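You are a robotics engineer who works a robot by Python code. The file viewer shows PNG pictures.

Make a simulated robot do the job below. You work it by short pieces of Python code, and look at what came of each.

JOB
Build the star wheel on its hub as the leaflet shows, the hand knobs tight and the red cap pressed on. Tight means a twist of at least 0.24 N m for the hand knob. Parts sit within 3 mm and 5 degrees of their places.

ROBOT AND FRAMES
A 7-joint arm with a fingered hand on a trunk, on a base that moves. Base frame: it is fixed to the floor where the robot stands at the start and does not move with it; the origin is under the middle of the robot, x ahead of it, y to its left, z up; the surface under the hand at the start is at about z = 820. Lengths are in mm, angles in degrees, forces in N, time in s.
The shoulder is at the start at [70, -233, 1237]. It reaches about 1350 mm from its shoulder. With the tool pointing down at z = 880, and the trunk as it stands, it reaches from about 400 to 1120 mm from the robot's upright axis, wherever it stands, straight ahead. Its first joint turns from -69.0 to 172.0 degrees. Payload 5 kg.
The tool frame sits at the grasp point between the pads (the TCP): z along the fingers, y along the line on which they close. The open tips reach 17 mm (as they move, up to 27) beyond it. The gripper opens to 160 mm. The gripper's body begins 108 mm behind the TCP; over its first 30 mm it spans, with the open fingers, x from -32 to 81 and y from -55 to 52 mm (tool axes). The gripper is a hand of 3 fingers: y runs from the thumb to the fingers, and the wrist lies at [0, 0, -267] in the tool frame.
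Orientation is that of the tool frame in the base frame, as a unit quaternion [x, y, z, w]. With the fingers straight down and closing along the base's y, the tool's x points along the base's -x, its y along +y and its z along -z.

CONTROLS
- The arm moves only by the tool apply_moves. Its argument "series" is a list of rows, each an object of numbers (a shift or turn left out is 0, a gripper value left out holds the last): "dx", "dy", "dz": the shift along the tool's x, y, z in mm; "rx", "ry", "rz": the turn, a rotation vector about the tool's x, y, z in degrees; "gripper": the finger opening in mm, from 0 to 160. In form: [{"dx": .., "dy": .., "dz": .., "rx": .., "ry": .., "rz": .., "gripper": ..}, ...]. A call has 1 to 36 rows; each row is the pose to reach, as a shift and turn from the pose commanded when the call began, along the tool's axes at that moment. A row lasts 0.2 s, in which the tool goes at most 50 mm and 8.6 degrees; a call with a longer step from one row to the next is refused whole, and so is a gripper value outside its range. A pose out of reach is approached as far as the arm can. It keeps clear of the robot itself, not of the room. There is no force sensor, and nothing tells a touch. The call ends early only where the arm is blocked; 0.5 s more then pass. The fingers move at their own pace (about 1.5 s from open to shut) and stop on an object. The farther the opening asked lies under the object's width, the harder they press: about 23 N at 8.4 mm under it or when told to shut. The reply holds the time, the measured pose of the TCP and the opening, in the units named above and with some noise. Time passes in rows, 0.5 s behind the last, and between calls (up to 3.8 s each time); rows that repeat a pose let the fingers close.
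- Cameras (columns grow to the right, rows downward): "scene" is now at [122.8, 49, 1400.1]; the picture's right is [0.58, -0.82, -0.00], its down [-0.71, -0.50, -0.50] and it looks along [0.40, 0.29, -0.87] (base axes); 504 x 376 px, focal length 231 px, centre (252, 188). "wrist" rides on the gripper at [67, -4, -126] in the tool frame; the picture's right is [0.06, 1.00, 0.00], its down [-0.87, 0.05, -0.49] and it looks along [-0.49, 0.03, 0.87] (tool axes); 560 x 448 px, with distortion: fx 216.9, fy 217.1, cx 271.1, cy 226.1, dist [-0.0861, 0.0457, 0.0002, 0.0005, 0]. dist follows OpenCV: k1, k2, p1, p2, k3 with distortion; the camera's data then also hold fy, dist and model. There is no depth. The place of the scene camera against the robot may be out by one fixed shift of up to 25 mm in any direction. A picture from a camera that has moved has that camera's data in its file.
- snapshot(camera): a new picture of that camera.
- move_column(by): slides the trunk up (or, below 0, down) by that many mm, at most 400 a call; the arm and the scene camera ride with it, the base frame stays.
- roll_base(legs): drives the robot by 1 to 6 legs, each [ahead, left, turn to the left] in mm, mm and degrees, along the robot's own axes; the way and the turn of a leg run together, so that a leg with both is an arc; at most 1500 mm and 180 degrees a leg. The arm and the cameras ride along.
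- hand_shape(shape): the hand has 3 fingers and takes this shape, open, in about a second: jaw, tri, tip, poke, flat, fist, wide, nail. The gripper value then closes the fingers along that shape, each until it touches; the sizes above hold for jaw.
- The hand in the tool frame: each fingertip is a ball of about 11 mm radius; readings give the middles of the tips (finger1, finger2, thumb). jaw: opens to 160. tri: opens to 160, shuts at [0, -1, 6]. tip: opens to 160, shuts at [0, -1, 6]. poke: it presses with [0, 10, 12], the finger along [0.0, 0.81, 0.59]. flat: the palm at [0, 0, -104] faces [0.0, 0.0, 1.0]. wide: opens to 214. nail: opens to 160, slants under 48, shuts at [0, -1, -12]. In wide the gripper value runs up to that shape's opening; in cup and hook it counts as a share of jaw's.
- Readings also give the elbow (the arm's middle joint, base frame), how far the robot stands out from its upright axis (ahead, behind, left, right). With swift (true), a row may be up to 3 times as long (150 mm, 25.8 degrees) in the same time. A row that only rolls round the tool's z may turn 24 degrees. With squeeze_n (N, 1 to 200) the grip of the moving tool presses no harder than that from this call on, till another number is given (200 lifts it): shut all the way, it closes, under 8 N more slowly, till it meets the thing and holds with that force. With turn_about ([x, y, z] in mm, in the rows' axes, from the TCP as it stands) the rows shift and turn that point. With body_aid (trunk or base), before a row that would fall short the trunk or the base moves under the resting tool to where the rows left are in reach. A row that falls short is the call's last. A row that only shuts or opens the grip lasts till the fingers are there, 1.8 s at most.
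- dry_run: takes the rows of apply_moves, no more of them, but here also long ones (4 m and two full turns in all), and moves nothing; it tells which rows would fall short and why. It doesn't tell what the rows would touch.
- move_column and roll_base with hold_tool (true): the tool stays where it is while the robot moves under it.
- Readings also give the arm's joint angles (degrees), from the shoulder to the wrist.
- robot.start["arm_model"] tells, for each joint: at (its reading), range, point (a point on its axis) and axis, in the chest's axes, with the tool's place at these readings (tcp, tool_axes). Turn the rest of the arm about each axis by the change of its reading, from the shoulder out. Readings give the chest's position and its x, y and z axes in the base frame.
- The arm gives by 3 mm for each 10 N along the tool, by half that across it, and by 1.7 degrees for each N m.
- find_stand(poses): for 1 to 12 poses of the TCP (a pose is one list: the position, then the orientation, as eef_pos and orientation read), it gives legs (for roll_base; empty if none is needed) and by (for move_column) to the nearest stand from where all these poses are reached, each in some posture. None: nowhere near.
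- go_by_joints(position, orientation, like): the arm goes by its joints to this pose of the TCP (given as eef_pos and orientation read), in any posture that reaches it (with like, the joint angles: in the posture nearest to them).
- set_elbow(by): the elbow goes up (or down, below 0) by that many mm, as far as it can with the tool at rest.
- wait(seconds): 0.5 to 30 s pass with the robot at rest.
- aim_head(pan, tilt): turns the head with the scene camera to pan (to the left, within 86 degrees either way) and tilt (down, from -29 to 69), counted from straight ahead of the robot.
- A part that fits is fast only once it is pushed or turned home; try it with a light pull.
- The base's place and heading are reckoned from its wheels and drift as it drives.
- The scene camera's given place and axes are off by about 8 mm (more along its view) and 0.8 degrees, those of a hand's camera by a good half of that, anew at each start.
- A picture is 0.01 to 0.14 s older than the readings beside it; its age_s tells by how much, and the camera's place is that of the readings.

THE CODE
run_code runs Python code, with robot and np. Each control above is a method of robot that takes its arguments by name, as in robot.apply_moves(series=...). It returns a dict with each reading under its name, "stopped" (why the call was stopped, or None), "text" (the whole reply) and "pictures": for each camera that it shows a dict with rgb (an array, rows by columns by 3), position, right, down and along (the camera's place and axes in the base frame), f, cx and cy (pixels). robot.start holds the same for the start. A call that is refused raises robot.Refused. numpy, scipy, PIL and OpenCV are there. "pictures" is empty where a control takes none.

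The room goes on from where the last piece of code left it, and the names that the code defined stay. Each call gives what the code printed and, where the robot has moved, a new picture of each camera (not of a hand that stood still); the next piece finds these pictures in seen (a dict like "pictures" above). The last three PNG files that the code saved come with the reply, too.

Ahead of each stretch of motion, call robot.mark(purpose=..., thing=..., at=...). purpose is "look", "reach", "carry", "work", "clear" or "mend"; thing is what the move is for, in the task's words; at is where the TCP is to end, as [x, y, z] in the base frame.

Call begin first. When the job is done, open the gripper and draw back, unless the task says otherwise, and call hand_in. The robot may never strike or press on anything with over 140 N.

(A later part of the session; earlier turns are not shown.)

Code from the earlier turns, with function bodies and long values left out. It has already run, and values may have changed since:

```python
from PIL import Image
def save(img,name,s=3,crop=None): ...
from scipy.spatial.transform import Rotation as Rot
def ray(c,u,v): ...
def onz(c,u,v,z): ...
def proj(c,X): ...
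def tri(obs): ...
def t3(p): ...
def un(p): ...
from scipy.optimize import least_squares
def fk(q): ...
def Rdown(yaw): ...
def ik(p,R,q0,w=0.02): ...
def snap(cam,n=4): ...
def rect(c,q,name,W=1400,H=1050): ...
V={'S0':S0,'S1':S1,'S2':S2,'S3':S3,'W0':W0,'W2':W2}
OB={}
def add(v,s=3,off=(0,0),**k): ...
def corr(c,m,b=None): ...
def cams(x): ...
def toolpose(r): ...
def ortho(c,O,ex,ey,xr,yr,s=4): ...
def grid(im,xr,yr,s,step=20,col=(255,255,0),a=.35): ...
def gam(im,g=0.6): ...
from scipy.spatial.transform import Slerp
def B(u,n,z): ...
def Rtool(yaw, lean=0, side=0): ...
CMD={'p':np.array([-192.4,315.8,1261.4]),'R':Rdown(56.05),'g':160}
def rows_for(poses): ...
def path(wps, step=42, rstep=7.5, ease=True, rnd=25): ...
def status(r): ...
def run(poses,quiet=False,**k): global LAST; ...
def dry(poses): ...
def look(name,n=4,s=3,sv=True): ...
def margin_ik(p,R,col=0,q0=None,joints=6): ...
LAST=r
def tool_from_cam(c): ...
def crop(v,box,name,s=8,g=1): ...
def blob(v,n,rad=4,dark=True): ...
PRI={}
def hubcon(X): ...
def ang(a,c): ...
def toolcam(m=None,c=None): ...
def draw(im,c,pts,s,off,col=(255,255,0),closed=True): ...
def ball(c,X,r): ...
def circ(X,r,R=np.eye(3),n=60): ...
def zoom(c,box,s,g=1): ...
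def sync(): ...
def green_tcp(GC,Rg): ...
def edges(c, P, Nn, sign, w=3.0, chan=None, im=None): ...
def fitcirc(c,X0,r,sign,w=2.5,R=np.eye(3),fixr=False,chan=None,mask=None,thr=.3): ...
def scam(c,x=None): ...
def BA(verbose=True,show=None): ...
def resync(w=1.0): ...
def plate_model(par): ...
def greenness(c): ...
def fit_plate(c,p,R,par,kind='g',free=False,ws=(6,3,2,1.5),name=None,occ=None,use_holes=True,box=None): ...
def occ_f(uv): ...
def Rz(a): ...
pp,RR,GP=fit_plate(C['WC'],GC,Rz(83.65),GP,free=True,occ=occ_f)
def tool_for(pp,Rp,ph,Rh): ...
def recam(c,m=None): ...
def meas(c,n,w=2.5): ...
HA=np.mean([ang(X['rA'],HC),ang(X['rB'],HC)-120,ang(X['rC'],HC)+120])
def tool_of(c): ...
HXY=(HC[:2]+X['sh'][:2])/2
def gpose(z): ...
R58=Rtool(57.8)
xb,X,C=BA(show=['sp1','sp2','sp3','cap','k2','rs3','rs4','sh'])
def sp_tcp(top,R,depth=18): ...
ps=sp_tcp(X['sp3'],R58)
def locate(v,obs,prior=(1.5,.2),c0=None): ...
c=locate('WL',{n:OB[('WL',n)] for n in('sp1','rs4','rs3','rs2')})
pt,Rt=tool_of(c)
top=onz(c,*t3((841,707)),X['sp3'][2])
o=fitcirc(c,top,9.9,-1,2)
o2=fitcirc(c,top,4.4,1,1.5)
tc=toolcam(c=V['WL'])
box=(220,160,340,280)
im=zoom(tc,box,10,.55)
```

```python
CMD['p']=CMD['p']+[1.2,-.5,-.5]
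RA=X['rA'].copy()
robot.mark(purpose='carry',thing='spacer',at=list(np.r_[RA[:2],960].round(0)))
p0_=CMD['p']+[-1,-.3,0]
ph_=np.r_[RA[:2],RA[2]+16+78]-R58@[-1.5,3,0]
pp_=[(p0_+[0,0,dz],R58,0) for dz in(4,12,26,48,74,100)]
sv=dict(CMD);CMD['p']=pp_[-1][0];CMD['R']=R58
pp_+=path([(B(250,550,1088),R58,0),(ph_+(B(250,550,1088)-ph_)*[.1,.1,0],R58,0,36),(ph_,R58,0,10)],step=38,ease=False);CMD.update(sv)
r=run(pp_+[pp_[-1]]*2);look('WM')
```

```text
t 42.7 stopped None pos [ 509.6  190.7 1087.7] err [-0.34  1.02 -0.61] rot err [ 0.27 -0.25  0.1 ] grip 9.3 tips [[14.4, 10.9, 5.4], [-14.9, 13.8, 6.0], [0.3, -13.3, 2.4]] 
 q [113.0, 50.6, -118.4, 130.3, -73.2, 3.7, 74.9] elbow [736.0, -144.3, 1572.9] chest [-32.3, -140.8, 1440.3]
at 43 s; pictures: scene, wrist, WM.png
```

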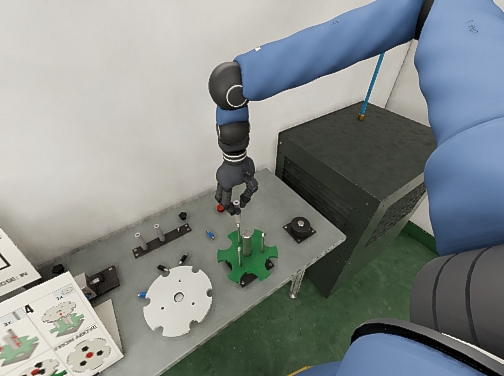

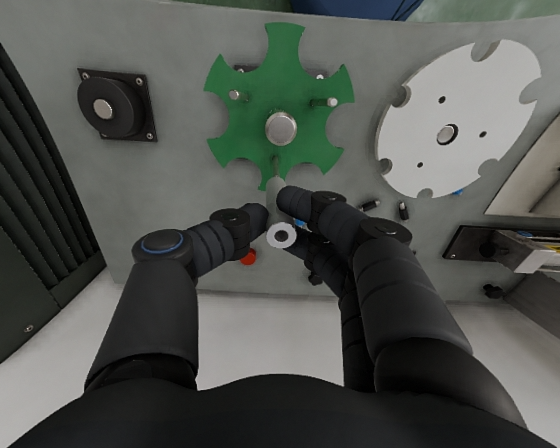

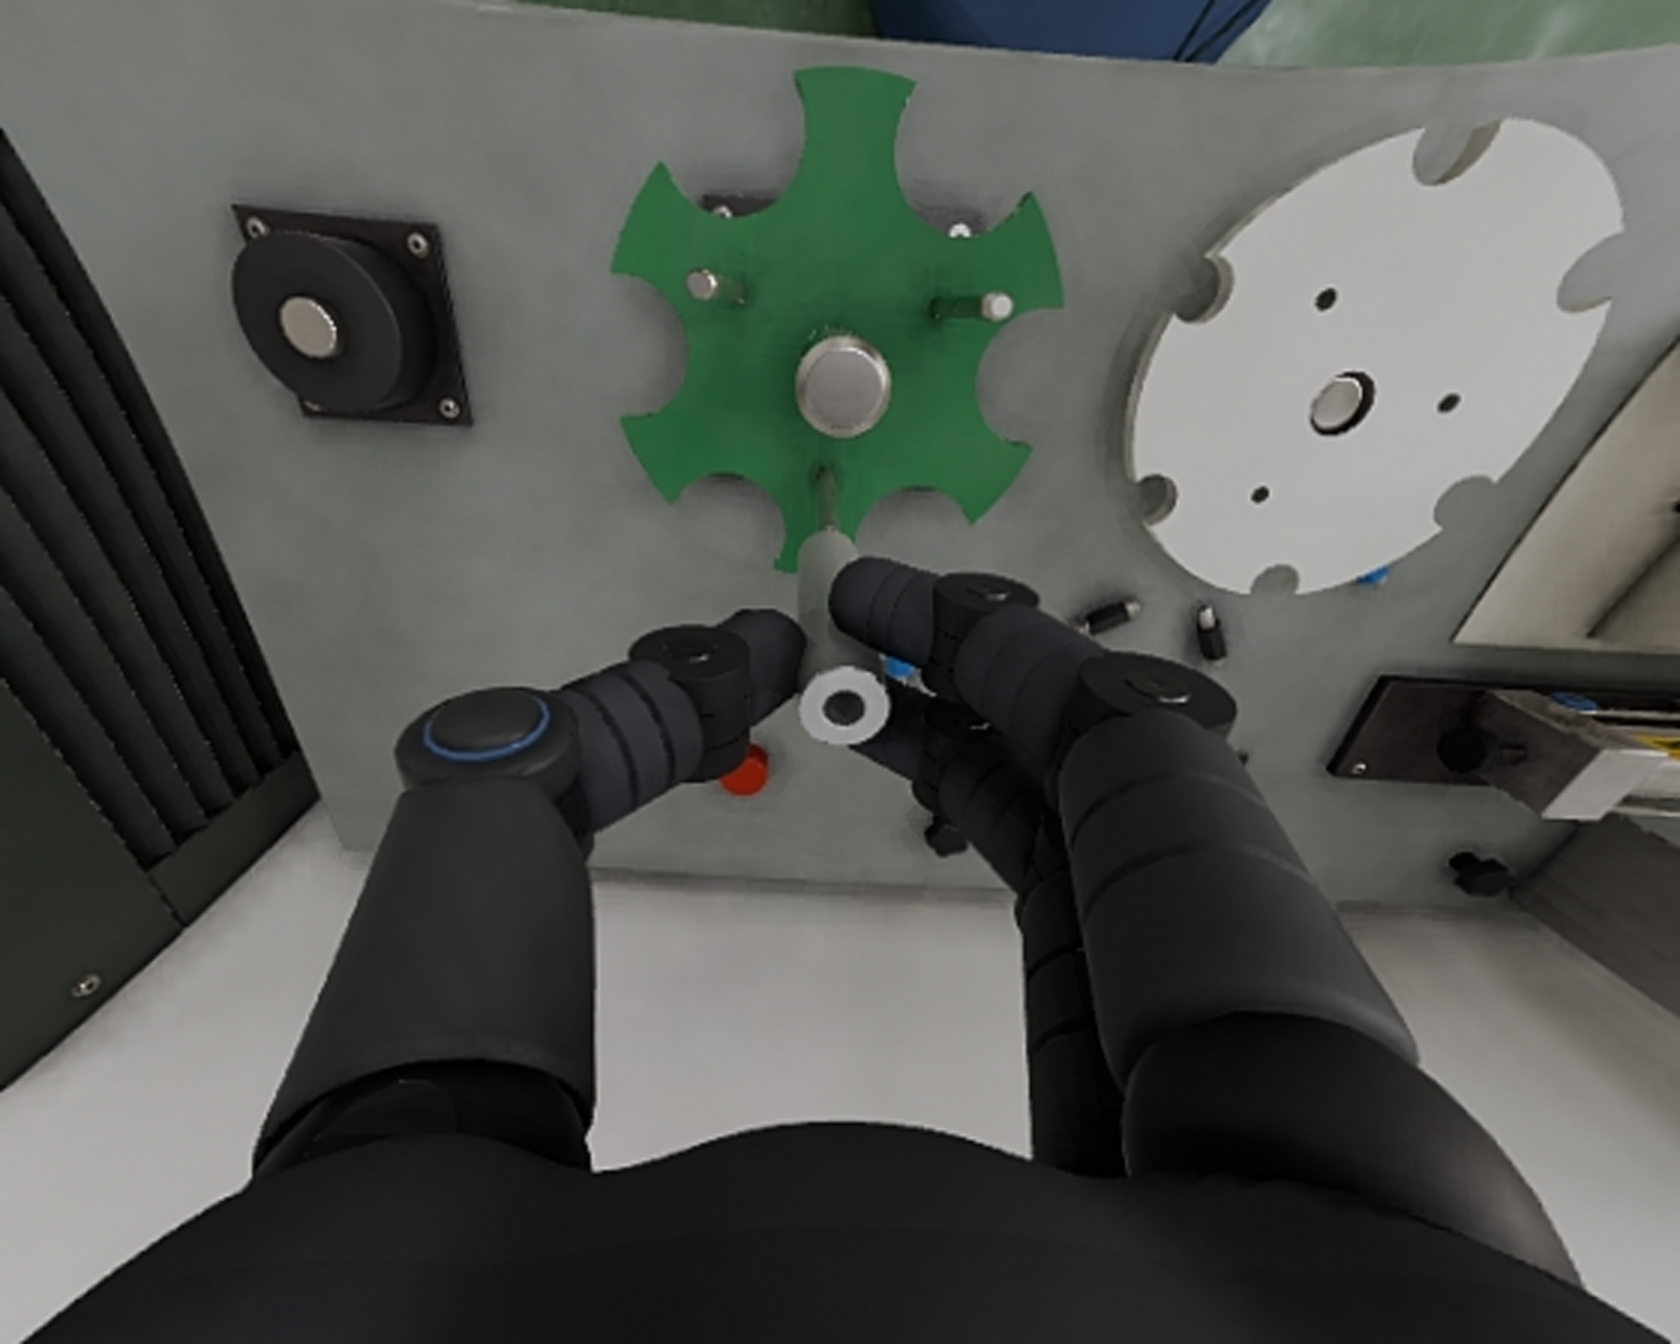

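```python
add('WM',wA=(1260,494),wB=(1326,298),wC=(1449,403),gs1=(449,408),gs2=(418,243),gs3=(256,228),rC=(700,284),rB=(998,306),sh=(843,387),cs=(1359,767),bs2=(960,232))
del OB[('WM','bs2')]
for n in('wA','wB','wC'): blob('WM',n,5)
PRI['WM']=[1,1,1,.15,.15,.15];PRI['WL']=[1,1,1,.15,.15,.15]
xb,X,C=BA(verbose=False)
for v in('WM',):
    for n,rr,sg in(('rB',3,-1),('rC',3,-1),('sh',11.8,0),('gs1',5,-1),('gs2',5,-1)):
        o=fitcirc(C[v],X[n],rr,sg,1.2);print(n,round(o[1],2),round(o[2],2),o[3]-OB[(v,n)])
xb,X,C=BA(show=['rA','rB','rC','sh'])
pp,RR,_=fit_plate(C['WM'],np.r_[HXY,882],Rz(HA),GP,occ=lambda uv:(uv[:,1]>172),use_holes=False,ws=(3,2,1.5));print('green',pp,Rot.from_matrix(RR).as_euler('zyx',degrees=True))
ims=[]
for v in('WK','WL','WM'): ims.append(zoom(V[v],(255,160,305,255),10,.6))
Image.fromarray(np.hstack(ims)).save('b.png')
```

```text
rB 3.07 0.11 [1.13 0.1 ]
rC 3.22 0.3 [-0.82  0.2 ]
sh 12.21 0.4 [0.1  0.59]
gs1 5.06 0.22 [-0.13  0.12]
gs2 4.78 0.33 [-0.28  0.48]
cost 103.22271907476878 scene [-8.29  8.88  8.42 -0.55 -0.47 -0.24] [ 2.92  5.65 -1.27] wrist [-2.63 -1.83 -5.81 -0.4  -0.04 -0.18] +- [0.74 2.04 2.95 0.08 0.07 0.1 ] base [-3.7   3.17  0.54]
W0 [ 0.15  0.7   0.29 -0.1   0.03 -0.01]
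W2 [ 0.06  0.   -0.63 -0.01 -0.09  0.1 ]
WA [-0.99 -1.75 -0.14  0.07  0.02 -0.01]
WB [ 0.06 -1.21  1.39  0.03 -0.   -0.1 ]
WC [-0.52 -0.19  0.69  0.06 -0.04  0.02]
WG [ 1.4   0.56 -0.13  0.06 -0.05 -0.04]
WH [ 0.03  0.86 -0.19 -0.   -0.02 -0.03]
WI [-0.17  0.25 -0.21 -0.09  0.03 -0.01]
WK [-0.14  0.29 -0.35  0.06  0.09  0.09]
WL [ 0.08  0.32 -0.63 -0.06  0.03 -0.02]
WM [-0.19  0.23 -0.81 -0.1   0.06  0.02]
rA [508.42 192.93 994.07] [336.36 427.18 994.07] sd [1.1 1.7 3.1] {'W0': 0.3, 'WA': 0.1, 'WB': 0.4, 'WH': 0.4}
rB [427.3  150.28 994.09] [288.8  348.85 994.09] sd [1.1 1.8 3.1] {'WA': 0.3, 'WB': 0.5, 'WI': 0.2, 'WH': 0.1, 'WM': 0.8}
rC [504.73 101.44 994.06] [380.32 346.87 994.06] sd [1.1 1.8 3.1] {'WA': 0.5, 'WB': 0.1, 'WI': 0.1, 'WH': 0.1, 'WM': 0.9}
sh [480.01 147.94 999.08] [335.18 373.99 999.08] sd [1.1 1.7 3.1] {'WA': 0.2, 'WB': 0.1, 'WG': 0.2, 'WH': 0.3, 'WM': 0.2}
fit n 155 med 0.077 par [107.99  99.93  31.34   4.56  15.43]
green [480.9  148.34 880.87] [57.6  -0.08  0.11]
at 43 s; pictures: b.png
```

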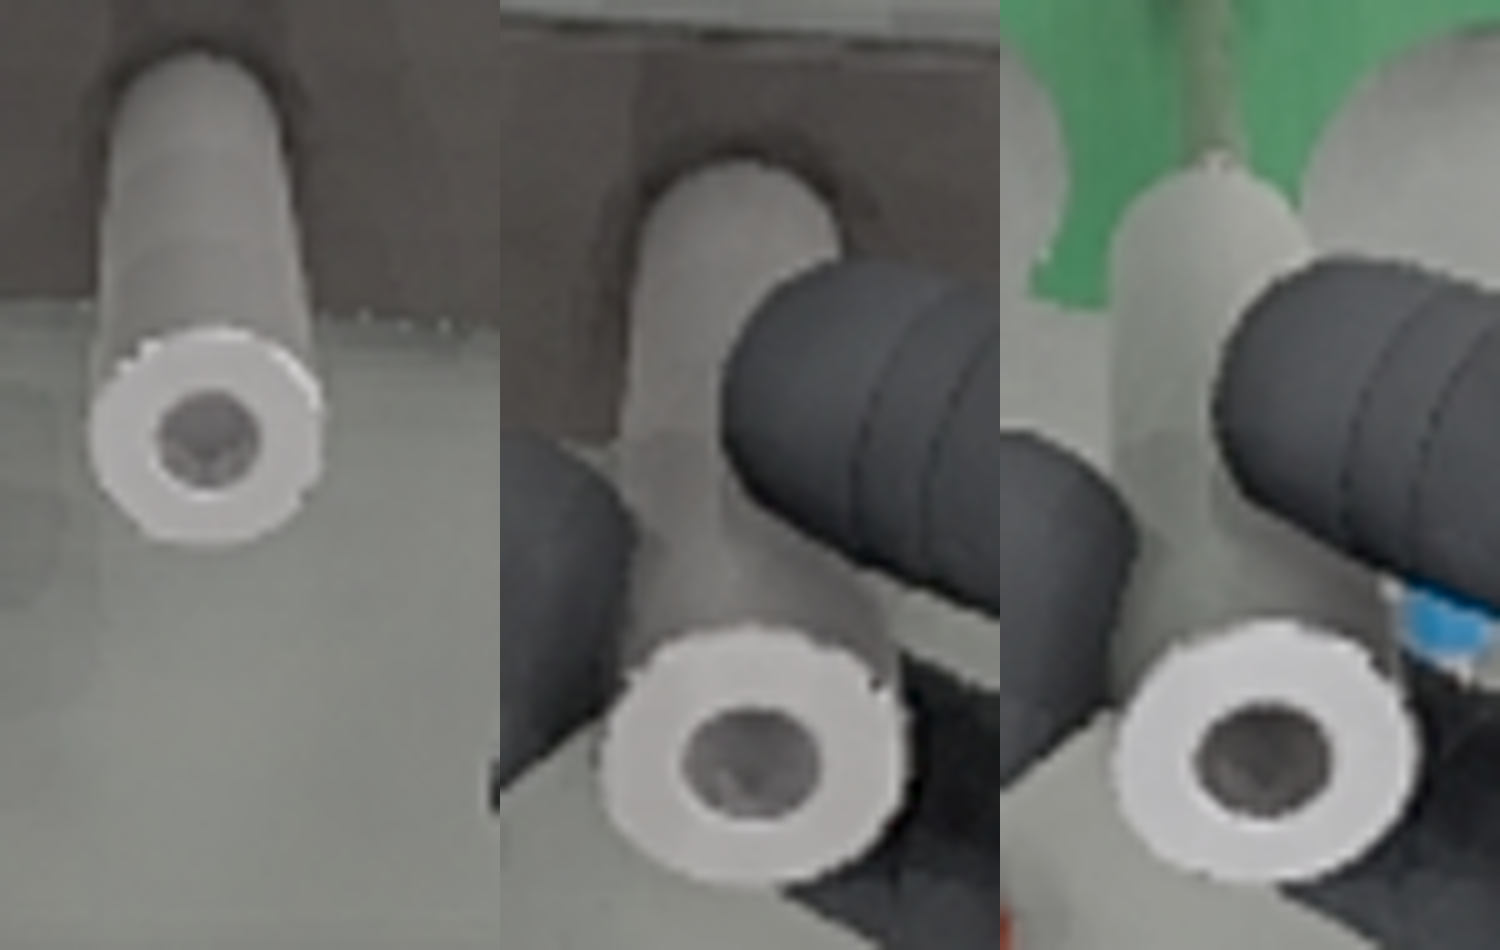

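```python
for n in('rB','rC'): OB[('WM',n)]=tuple(fitcirc(C['WM'],X[n],3,-1,1.2)[3])
def fit_bottom(c,X0,r=10,R=np.eye(3),w=2.5,half=80,skip=None,chan=None,im=None):
    X0=np.array(X0,float);d=c['position']-X0;a0=np.arctan2(d@R[:,1],d@R[:,0]);dt=np.radians(np.arange(-half,half+1,5))
    if skip: dt=dt[np.abs(dt)>np.radians(skip)]
    t=(a0+dt)[:,None];Nn=np.cos(t)*R[:,0]+np.sin(t)*R[:,1];edges.axis=R[:,2]
    for it in range(3):
        e,n,g=edges(c,X0+r*Nn,Nn,-1,w if it==0 else 1.3,chan,im);ok=g>.3*np.percentile(g,75)
        f=lambda x:((proj(c,X0+x[0]*R[:,0]+x[1]*R[:,1]+r*Nn)-e)*n).sum(1)[ok]
        s=least_squares(f,np.zeros(2),loss='cauchy',f_scale=.25);X0=X0+s.x[0]*R[:,0]+s.x[1]*R[:,1]
    return X0,np.median(np.abs(s.fun)).round(2),int(ok.sum())
xb,X,C=BA(show=['rA','sp3','sp1'])
for v,n in(('WK','sp3'),('WK','sp1'),('WK','sp2'),('WL','sp1'),('WL','sp2'),('WL','sp3'),('WA','sp1'),('WA','sp2'),('WA','sp3')):
    b,e,k=fit_bottom(C[v],np.r_[X[n][:2],825]);d=b-C[v]['position'];tt=(X[n][:2]-C[v]['position'][:2])@d[:2]/(d[:2]@d[:2]);q=C[v]['position']+tt*d
    print(v,n,b-X[n],e,k,'length',X[n][2]-q[2],q[:2]-X[n][:2])
```

```text
cost 97.64740186930335 scene [-8.3   8.94  8.41 -0.54 -0.46 -0.24] [ 2.78  5.77 -1.21] wrist [-2.62 -1.98 -5.88 -0.41 -0.04 -0.18] +- [0.74 2.04 2.95 0.08 0.07 0.1 ] base [-3.73  3.06  0.53]
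W0 [ 0.16  0.72  0.27 -0.1   0.03 -0.01]
W2 [ 0.06  0.   -0.65 -0.01 -0.09  0.1 ]
WA [-0.91 -1.69 -0.19  0.08  0.01 -0.01]
WB [ 0.11 -1.15  1.31  0.03 -0.01 -0.11]
WC [-0.53 -0.2   0.63  0.06 -0.04  0.02]
WG [ 1.37  0.54 -0.04  0.06 -0.03 -0.04]
WH [ 0.06  0.86 -0.18 -0.01 -0.02 -0.03]
WI [-0.09  0.28 -0.3  -0.1   0.01 -0.03]
WK [-0.12  0.33 -0.39  0.06  0.08  0.09]
WL [ 0.09  0.35 -0.67 -0.06  0.04 -0.02]
WM [-0.45 -0.   -0.46 -0.1   0.1   0.06]
rA [508.32 192.85 994.12] [336.31 427.06 994.12] sd [1.1 1.7 3.1] {'W0': 0.3, 'WA': 0.1, 'WB': 0.4, 'WH': 0.4}
sp1 [372.94 539.79 913.61] [ 41.62 654.67 913.61] sd [1.3 1.8 3.2] {'W0': 0.1, 'WA': 0.1, 'WK': 0.2, 'WL': 0.1}
sp3 [491.5  465.23 913.6 ] [181.63 651.83 913.6 ] sd [1.2 1.7 3.2] {'W0': 0.1, 'WA': 0.1, 'WB': 0.1, 'WG': 0.2, 'WK': 0.1}
WK sp3 [  0.31   0.66 -88.6 ] 0.11 33 length 86.09696396882032 [-0.  0.]
WK sp1 [  0.54   0.18 -88.61] 0.14 24 length 88.81668975787818 [0.47 0.29]
WK sp2 [  0.58   0.63 -88.61] 0.11 30 length 87.5122626530391 [0.7  0.18]
WL sp1 [  0.35   0.19 -88.61] 0.13 27 length 88.63704518017346 [0.33 0.21]
WL sp2 [  0.7    0.28 -88.61] 0.09 19 length 88.4771533694128 [0.72 0.21]
WL sp3 [  0.38   0.06 -88.6 ] 0.07 33 length 88.03442165279137 [ 0.3  -0.13]
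WA sp1 [  0.43  -0.09 -88.61] 0.16 33 length 88.69368091832041 [ 0.43 -0.01]
WA sp2 [  0.38   0.22 -88.61] 0.08 32 length 88.24776333583122 [ 0.31 -0.07]
WA sp3 [ -0.23   0.08 -88.6 ] 0.14 33 length 88.63600020329613 [-0.22  0.1 ]
at 43 s; pictures: none, as the robot has not moved
```

```python
Rup=np.diag([1.,-1,-1])  # frame with z up, in tool axes
def spacer_in_hand(v,uv_top,ztop=None,name='b.png',b0=None,skip=15):
    tc=toolcam(c=V[v]);top=onz(tc,*uv_top,-13 if ztop is None else ztop)
    o=fitcirc(tc,top,9.9,-1,2,R=Rup);o2=fitcirc(tc,o[0],4.4,1,1.5,R=Rup)
    top=(o[0]+2*o2[0])/3;print('top r',o[1],o[2],o2[1],o2[2],top)
    b,e,k=fit_bottom(tc,top+[1.5,0,88] if b0 is None else b0,R=Rup,w=4,skip=skip);print('bottom',b,e,k)
    box=(250,160,310,260);im=zoom(tc,box,10,.6);draw(im,tc,circ(top,9.9),10,box[:2]);draw(im,tc,circ(b,10),10,box[:2]);Image.fromarray(im).save(name)
    return top,b
tL,bL=spacer_in_hand('WL',t3((841,707)),-12.6,name='a.png',skip=None)
tM,bM=spacer_in_hand('WM',t3((843,706)),-12.6,b0=bL+[0,-2,0])
pt,Rt=tool_of(C['WM']);print(pt,CMD['p'],np.degrees(Rot.from_matrix(Rt@CMD['R'].T).as_rotvec()))
print('bottom world',pt+Rt@bM,'top',pt+Rt@tM,'rod',X['rA'])
```

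```text
top r 9.859477570224385 0.29655638902290005 4.417196664579254 0.15541917718098502 [ -3.05   3.11 -12.6 ]
bottom [-0.11  4.44 75.4 ] 0.08 33
top r 9.73624848114012 0.2981327063323389 4.436862339691201 0.10327521497801033 [ -2.76   3.83 -12.6 ]
bottom [-0.6   1.49 75.4 ] 0.09 26
[ 509.27  189.47 1086.29] [ 509.94  189.68 1088.31] [ 0.32 -0.25  0.08]
bottom world [ 508.66  191.2  1010.9 ] top [ 507.44  193.78 1098.91] rod [508.32 192.85 994.12]
at 43 s; pictures: a.png, b.png
```

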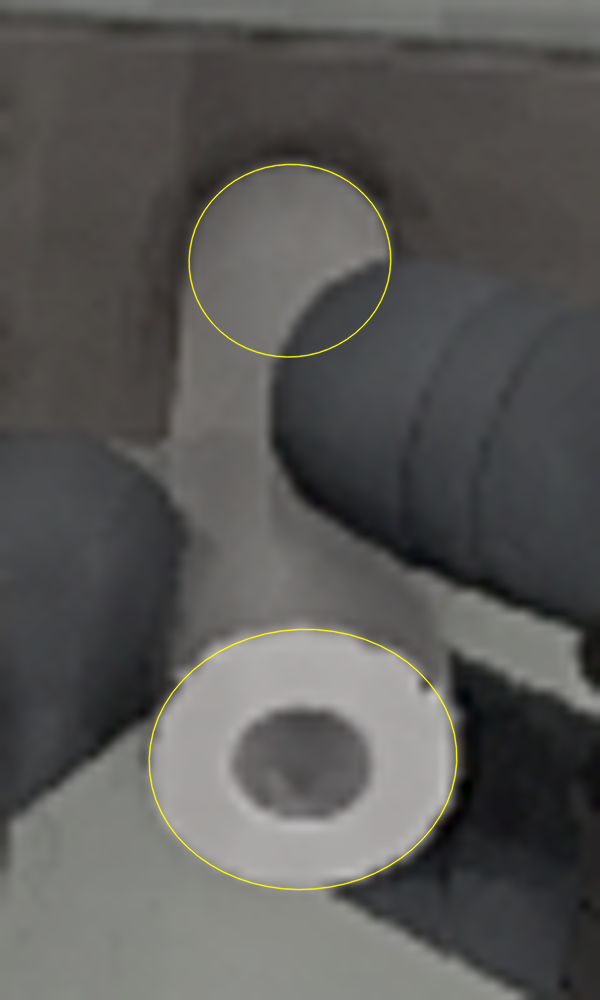

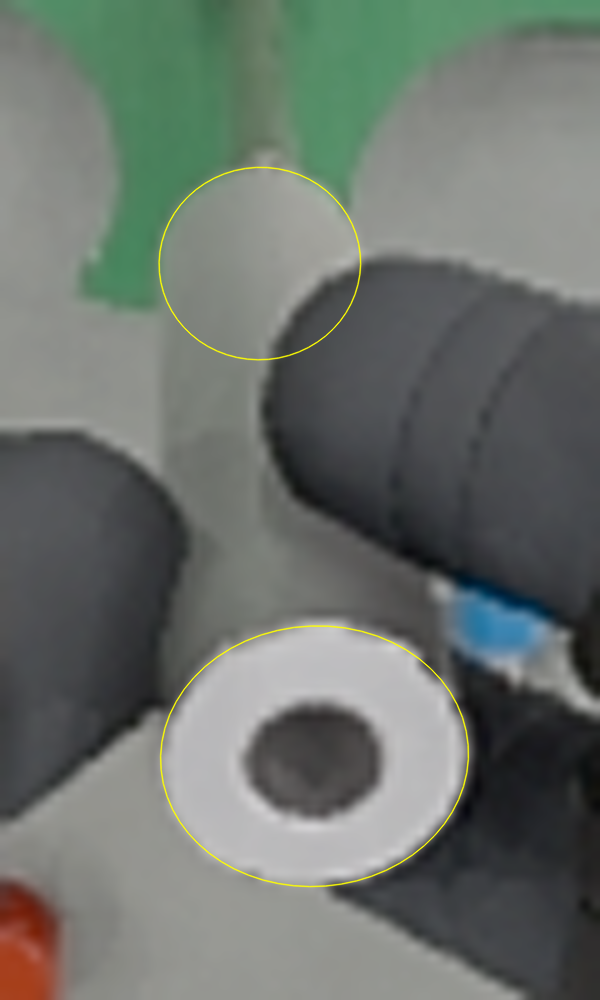

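```python
def upright(R,ax):
    a=R@ax;a/=np.linalg.norm(a);v=np.cross(a,[0,0,1.]);return Rot.from_rotvec(v/np.linalg.norm(v)*np.arcsin(np.linalg.norm(v))).as_matrix()@R
BIAS=np.array([0.3,0.15,0])
bT=bM-Rt.T@BIAS
Rs=upright(Rt,tM-bT);CMD['p'],CMD['R']=pt,Rt
def spose(rod,zb,g=0): return (np.r_[rod[:2],zb]-Rs@bT,Rs,g)
r=run([spose(X['rA'],z) for z in(1006,1001,998.5,998.5)]);look('WN',sv=False)
LM={'wA':(4.25,1),'wB':(4.25,1),'wC':(4.25,1),'gs1':(5,-1),'gs2':(5,-1),'gs3':(5,-1),'rA':(3,-1),'rB':(3,-1),'rC':(3,-1),'rs1':(5,-1),'rs2':(5,-1),'rs3':(5,-1),'rs4':(5,-1),'cs':(5,-1),'bs1':(5,-1),'bs2':(5,-1),'bs3':(5,-1),'bs4':(5,-1)}
def autoloc(v,names,name='a.png',keep=True,plate=None):
    c=recam(V[v]);obs={}
    for it in range(2):
        obs={}
        for n in names:
            uv=proj(c,X[n])[0]
            if not(8<uv[0]<552 and 8<uv[1]<365): continue
            try: o=fitcirc(c,X[n],LM[n][0],LM[n][1],2 if it==0 else 1.3)
            except Exception as e: continue
            if o[2]<.36 and abs(o[1]/LM[n][0]-1)<.18: obs[n]=o[3]
        c=locate(v,obs,(1.2,.15))
    if keep:
        for n in obs: OB[(v,n)]=tuple(obs[n])
        PRI[v]=[1,1,1,.15,.15,.15]
    im=zoom(c,(0,0,560,340),3,.8)
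    for n in names: draw(im,c,circ(X[n],LM[n][0]),3,(0,0),(255,255,0) if n in obs else (255,0,0))
    Image.fromarray(im).save(name);return c
c=autoloc('WN',['wA','wB','wC','gs1','gs2','gs3','rB','rC'])
tN,bN=spacer_in_hand('WN',proj(toolcam(),tM)[0],-12.6,b0=bM)
pt,Rt=tool_of(c);print(pt,CMD['p'],np.degrees(Rot.from_matrix(Rt@CMD['R'].T).as_rotvec()))
print('bottom world',pt+Rt@bN-BIAS,'top',pt+Rt@tN,'rod',X['rA'])
```

```text
t 43.8 stopped None pos [ 510.6  188.8 1075.7] err [ 0.58 -0.14  1.9 ] rot err [-0.57 -0.03 -0.07] grip 9.3 tips [[14.4, 10.9, 5.4], [-14.9, 13.8, 6.0], [0.3, -13.3, 2.4]] 
 q [111.7, 51.8, -118.6, 130.4, -71.8, 1.8, 73.9] elbow [739.1, -154.8, 1561.7] chest [-32.3, -140.6, 1440.3]
 locate WN [-0.18  0.66  1.65  0.22 -0.02  0.09] res {'wA': 0.06, 'wB': 0.14, 'wC': 0.03, 'gs1': 0.38, 'gs2': 0.44, 'gs3': 0.44, 'rB': 0.34, 'rC': 0.14}
 locate WN [-0.18  0.64  1.64  0.21 -0.02  0.09] res {'wA': 0.06, 'wB': 0.14, 'wC': 0.03, 'gs1': 0.38, 'gs2': 0.44, 'gs3': 0.43, 'rB': 0.34, 'rC': 0.15}
top r 9.742901113619773 0.2612298744644909 4.4380676732595115 0.10873003289810432 [ -2.73   3.84 -12.6 ]
bottom [-0.6   1.53 75.4 ] 0.09 26
[ 509.87  189.66 1073.65] [ 510.02  188.94 1073.8 ] [-0.69  0.09 -0.07]
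bottom world [508.02 192.69 998.31] top [ 508.17  193.7  1086.36] rod [508.32 192.85 994.12]
at 44 s; pictures: scene, wrist, a.png, b.png
```

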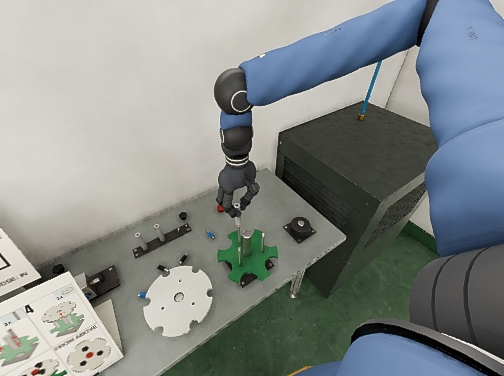

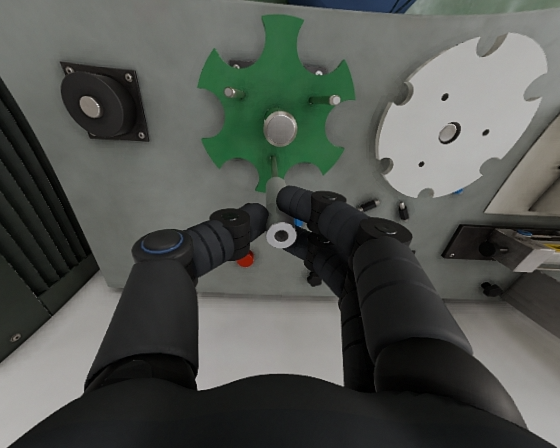

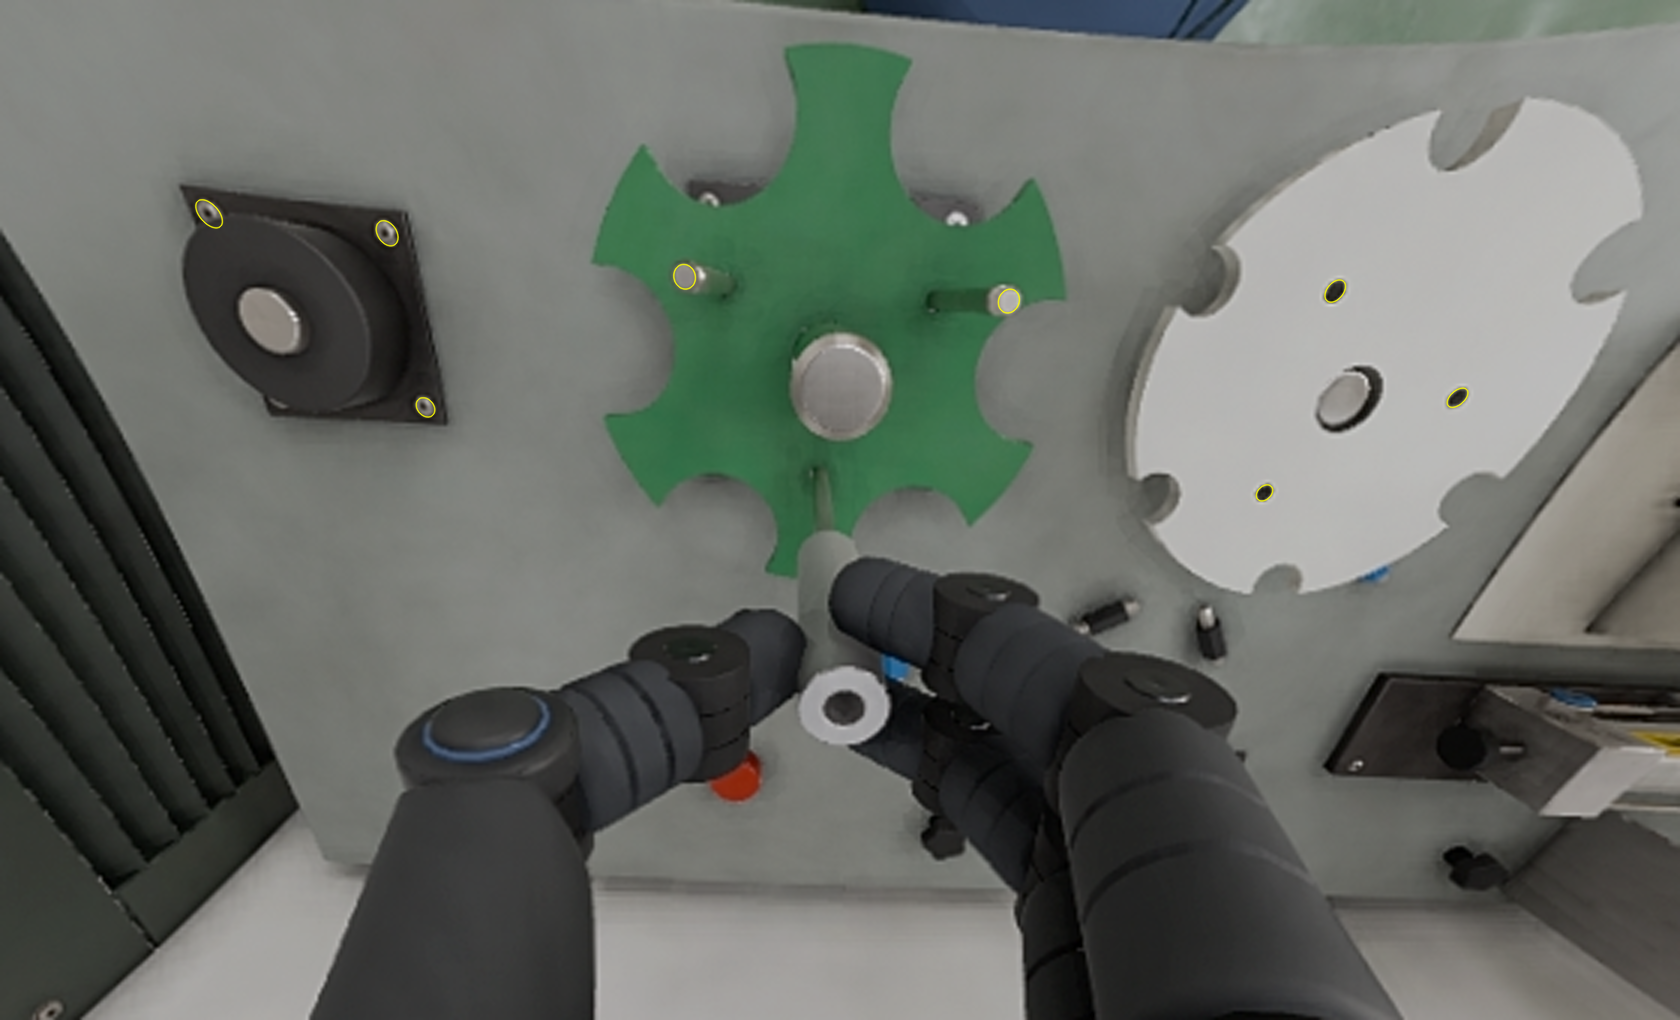

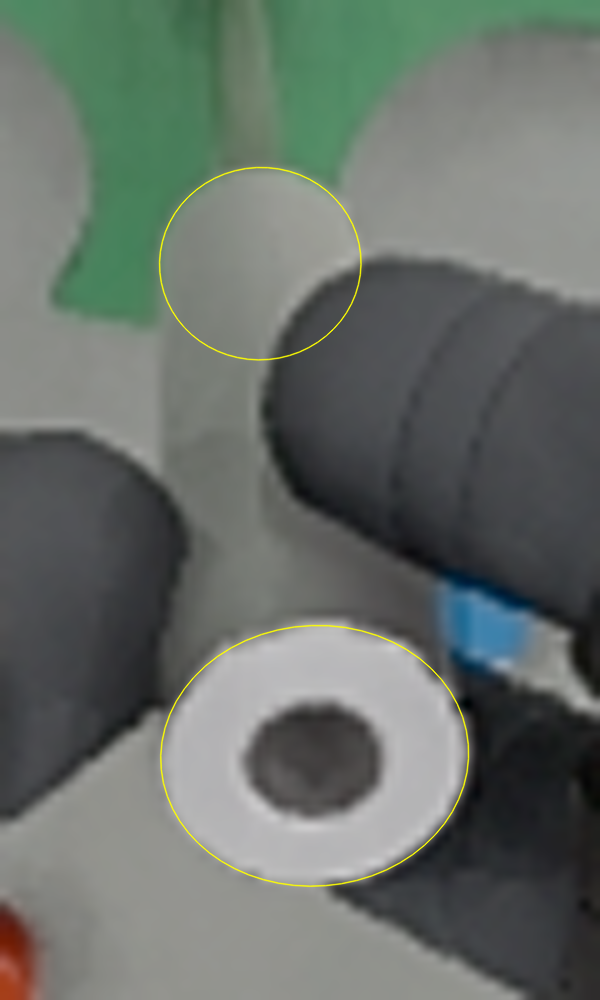

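```python
CMD['p'],CMD['R']=pt,Rt
Rs=Slerp([0,1],Rot.from_matrix([Rt,Rs]))(.5).as_matrix()
r=run([spose(X['rA'],z) for z in(996,993,990,985,978)]);look('WO',sv=False)
tO,bO=spacer_in_hand('WO',proj(toolcam(),tM)[0],-12.6,b0=bM)
ok=np.linalg.norm(tO-tN)<1.2 and np.linalg.norm(bO-bN)<2.5 and LAST['eef_pos'][2]-CMD['p'][2]<4
print(ok)
if ok:
    r=run([spose(X['rA'],z) for z in(968,952,932,912,897,888,883,881)]);look('WP')
    tP,bP=spacer_in_hand('WP',proj(toolcam(),tM)[0],-12.6,b0=bM)
```

```text
t 45.2 stopped None pos [ 511.7  188.6 1053.8] err [ 1.63 -0.8   0.48] rot err [ 0.39 -0.25 -0.04] grip 9.0 tips [[14.4, 10.9, 5.4], [-14.9, 13.4, 5.6], [0.3, -13.3, 2.4]] 
 q [110.7, 51.9, -119.9, 130.3, -70.2, -0.4, 73.5] elbow [737.5, -152.4, 1551.9] chest [-30.7, -138.4, 1437.0]
top r 9.73925952190396 0.2886482719917163 4.406061807232735 0.1310836742956583 [ -3.04   3.52 -12.6 ]
bottom [ 0.24  2.36 75.4 ] 0.09 26
True
t 47.0 stopped None pos [511.  188.8 956.5] err [ 0.93 -0.6   0.18] rot err [ 0.39 -0.25 -0.04] grip 8.9 tips [[14.4, 10.9, 5.4], [-14.6, 13.7, 6.1], [0.3, -13.3, 2.4]] 
 q [102.2, 50.4, -123.1, 126.7, -64.6, -8.9, 70.4] elbow [745.7, -129.8, 1497.1] chest [-32.2, -139.7, 1435.6]
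top r 9.649659672905548 0.302243558963684 4.720978231962729 0.2824165816731161 [ -3.1    4.44 -12.6 ]
bottom [ 1.23  3.41 75.4 ] 0.34 19
at 47 s; pictures: scene, wrist, WP.png, b.png
```

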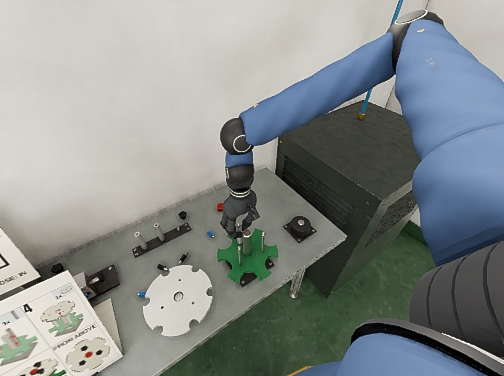

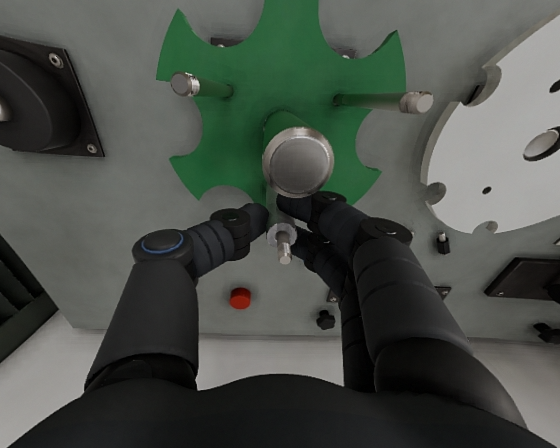

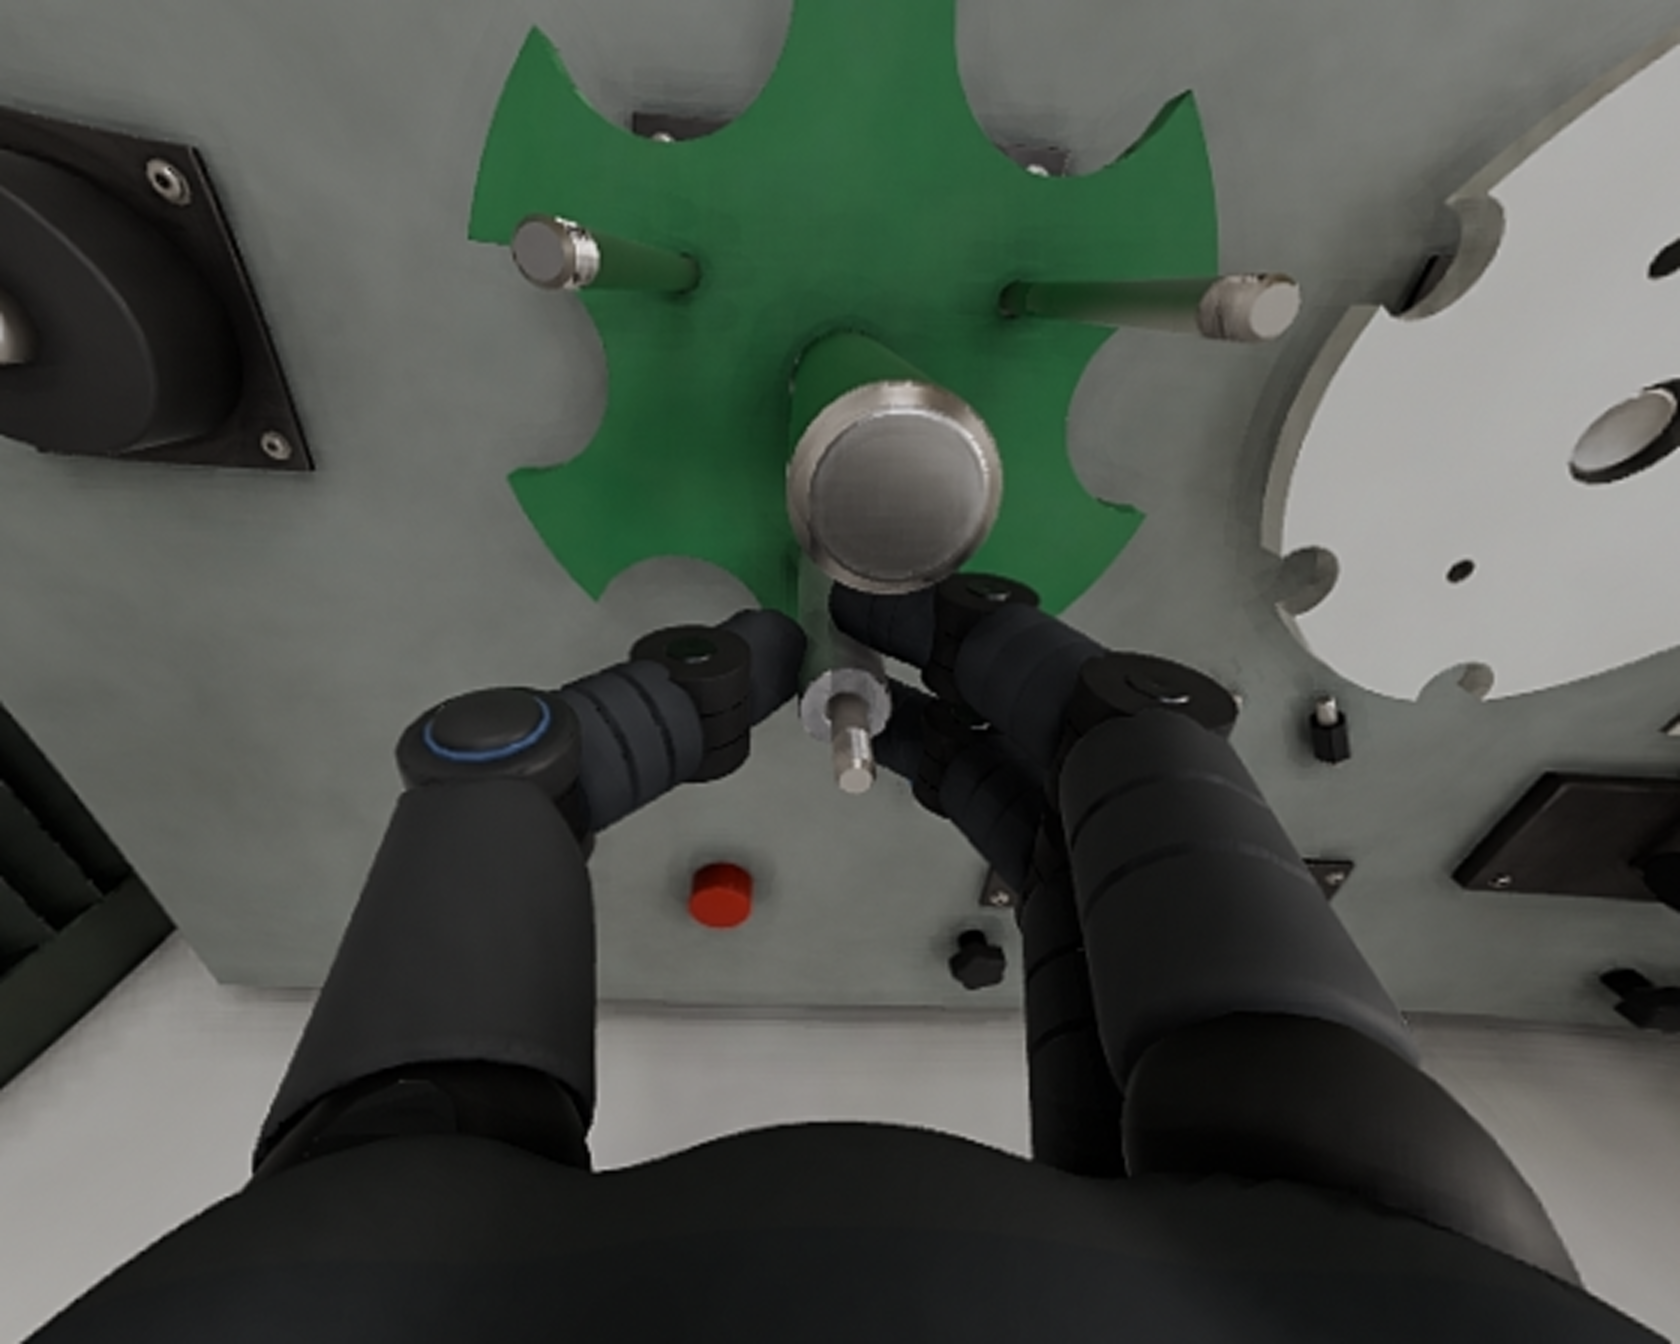

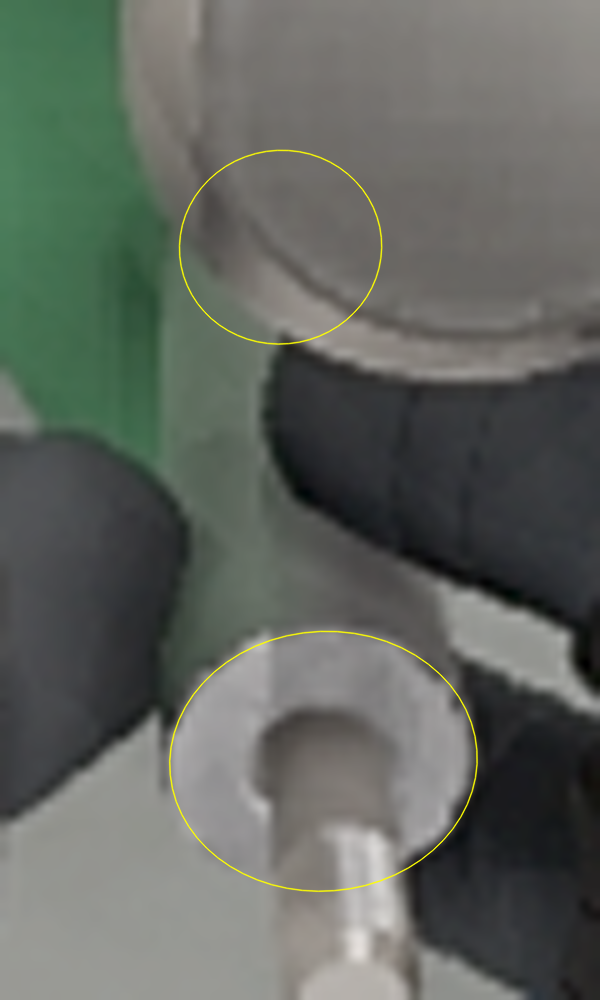

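```python
add('WP',rA=(855,779),rB=(1274,308),rC=(539,253),sh=(897,497),gs1=(275,446),gs2=(168,181),wA=(1461,571),cs=(1500,880),rs2=(1335,877),rs3=(999,898),k2=(977,968),cap=(720,908))
blob('WP','wA',6);PRI['WP']=[1,1,1,.15,.15,.15]
robot.mark(purpose='clear',thing='spacer',at=list((CMD['p']+[30,48,40]).round(0)))
r=run([(CMD['p'],CMD['R'],36)],quiet=True)
RB_=Rtool(-2.2)
def sp_tcp(top,R,depth=18): return np.array(top)-R@[-2.2,3.3,6-depth]
ps=sp_tcp(X['sp2'],RB_)
robot.mark(purpose='reach',thing='spacer',at=list(ps.round(0)))
pp_=path([(CMD['p']+[8,13,22],None,38,22),(B(315,510,1005),Rtool(50),38),(ps+[6,-4,72],RB_,38),(ps+[0,0,42],RB_,38,12)])
r=run(pp_+[pp_[-1]]);look('WQ')
```

```text
t 51.8 stopped None pos [431.3 497.9 947.2] err [ 1.56 -1.29  3.59] rot err [ 0.46 -0.12 -0.09] grip 38.3 tips [[14.7, 30.3, 6.4], [-14.7, 29.0, 6.0], [0.2, -31.1, 4.9]] 
 q [93.5, 19.7, -111.9, 91.0, -69.0, 2.2, 129.5] elbow [624.2, 147.2, 1458.0] chest [-32.9, -136.1, 1442.0]
at 52 s; pictures: scene, wrist, WQ.png
```

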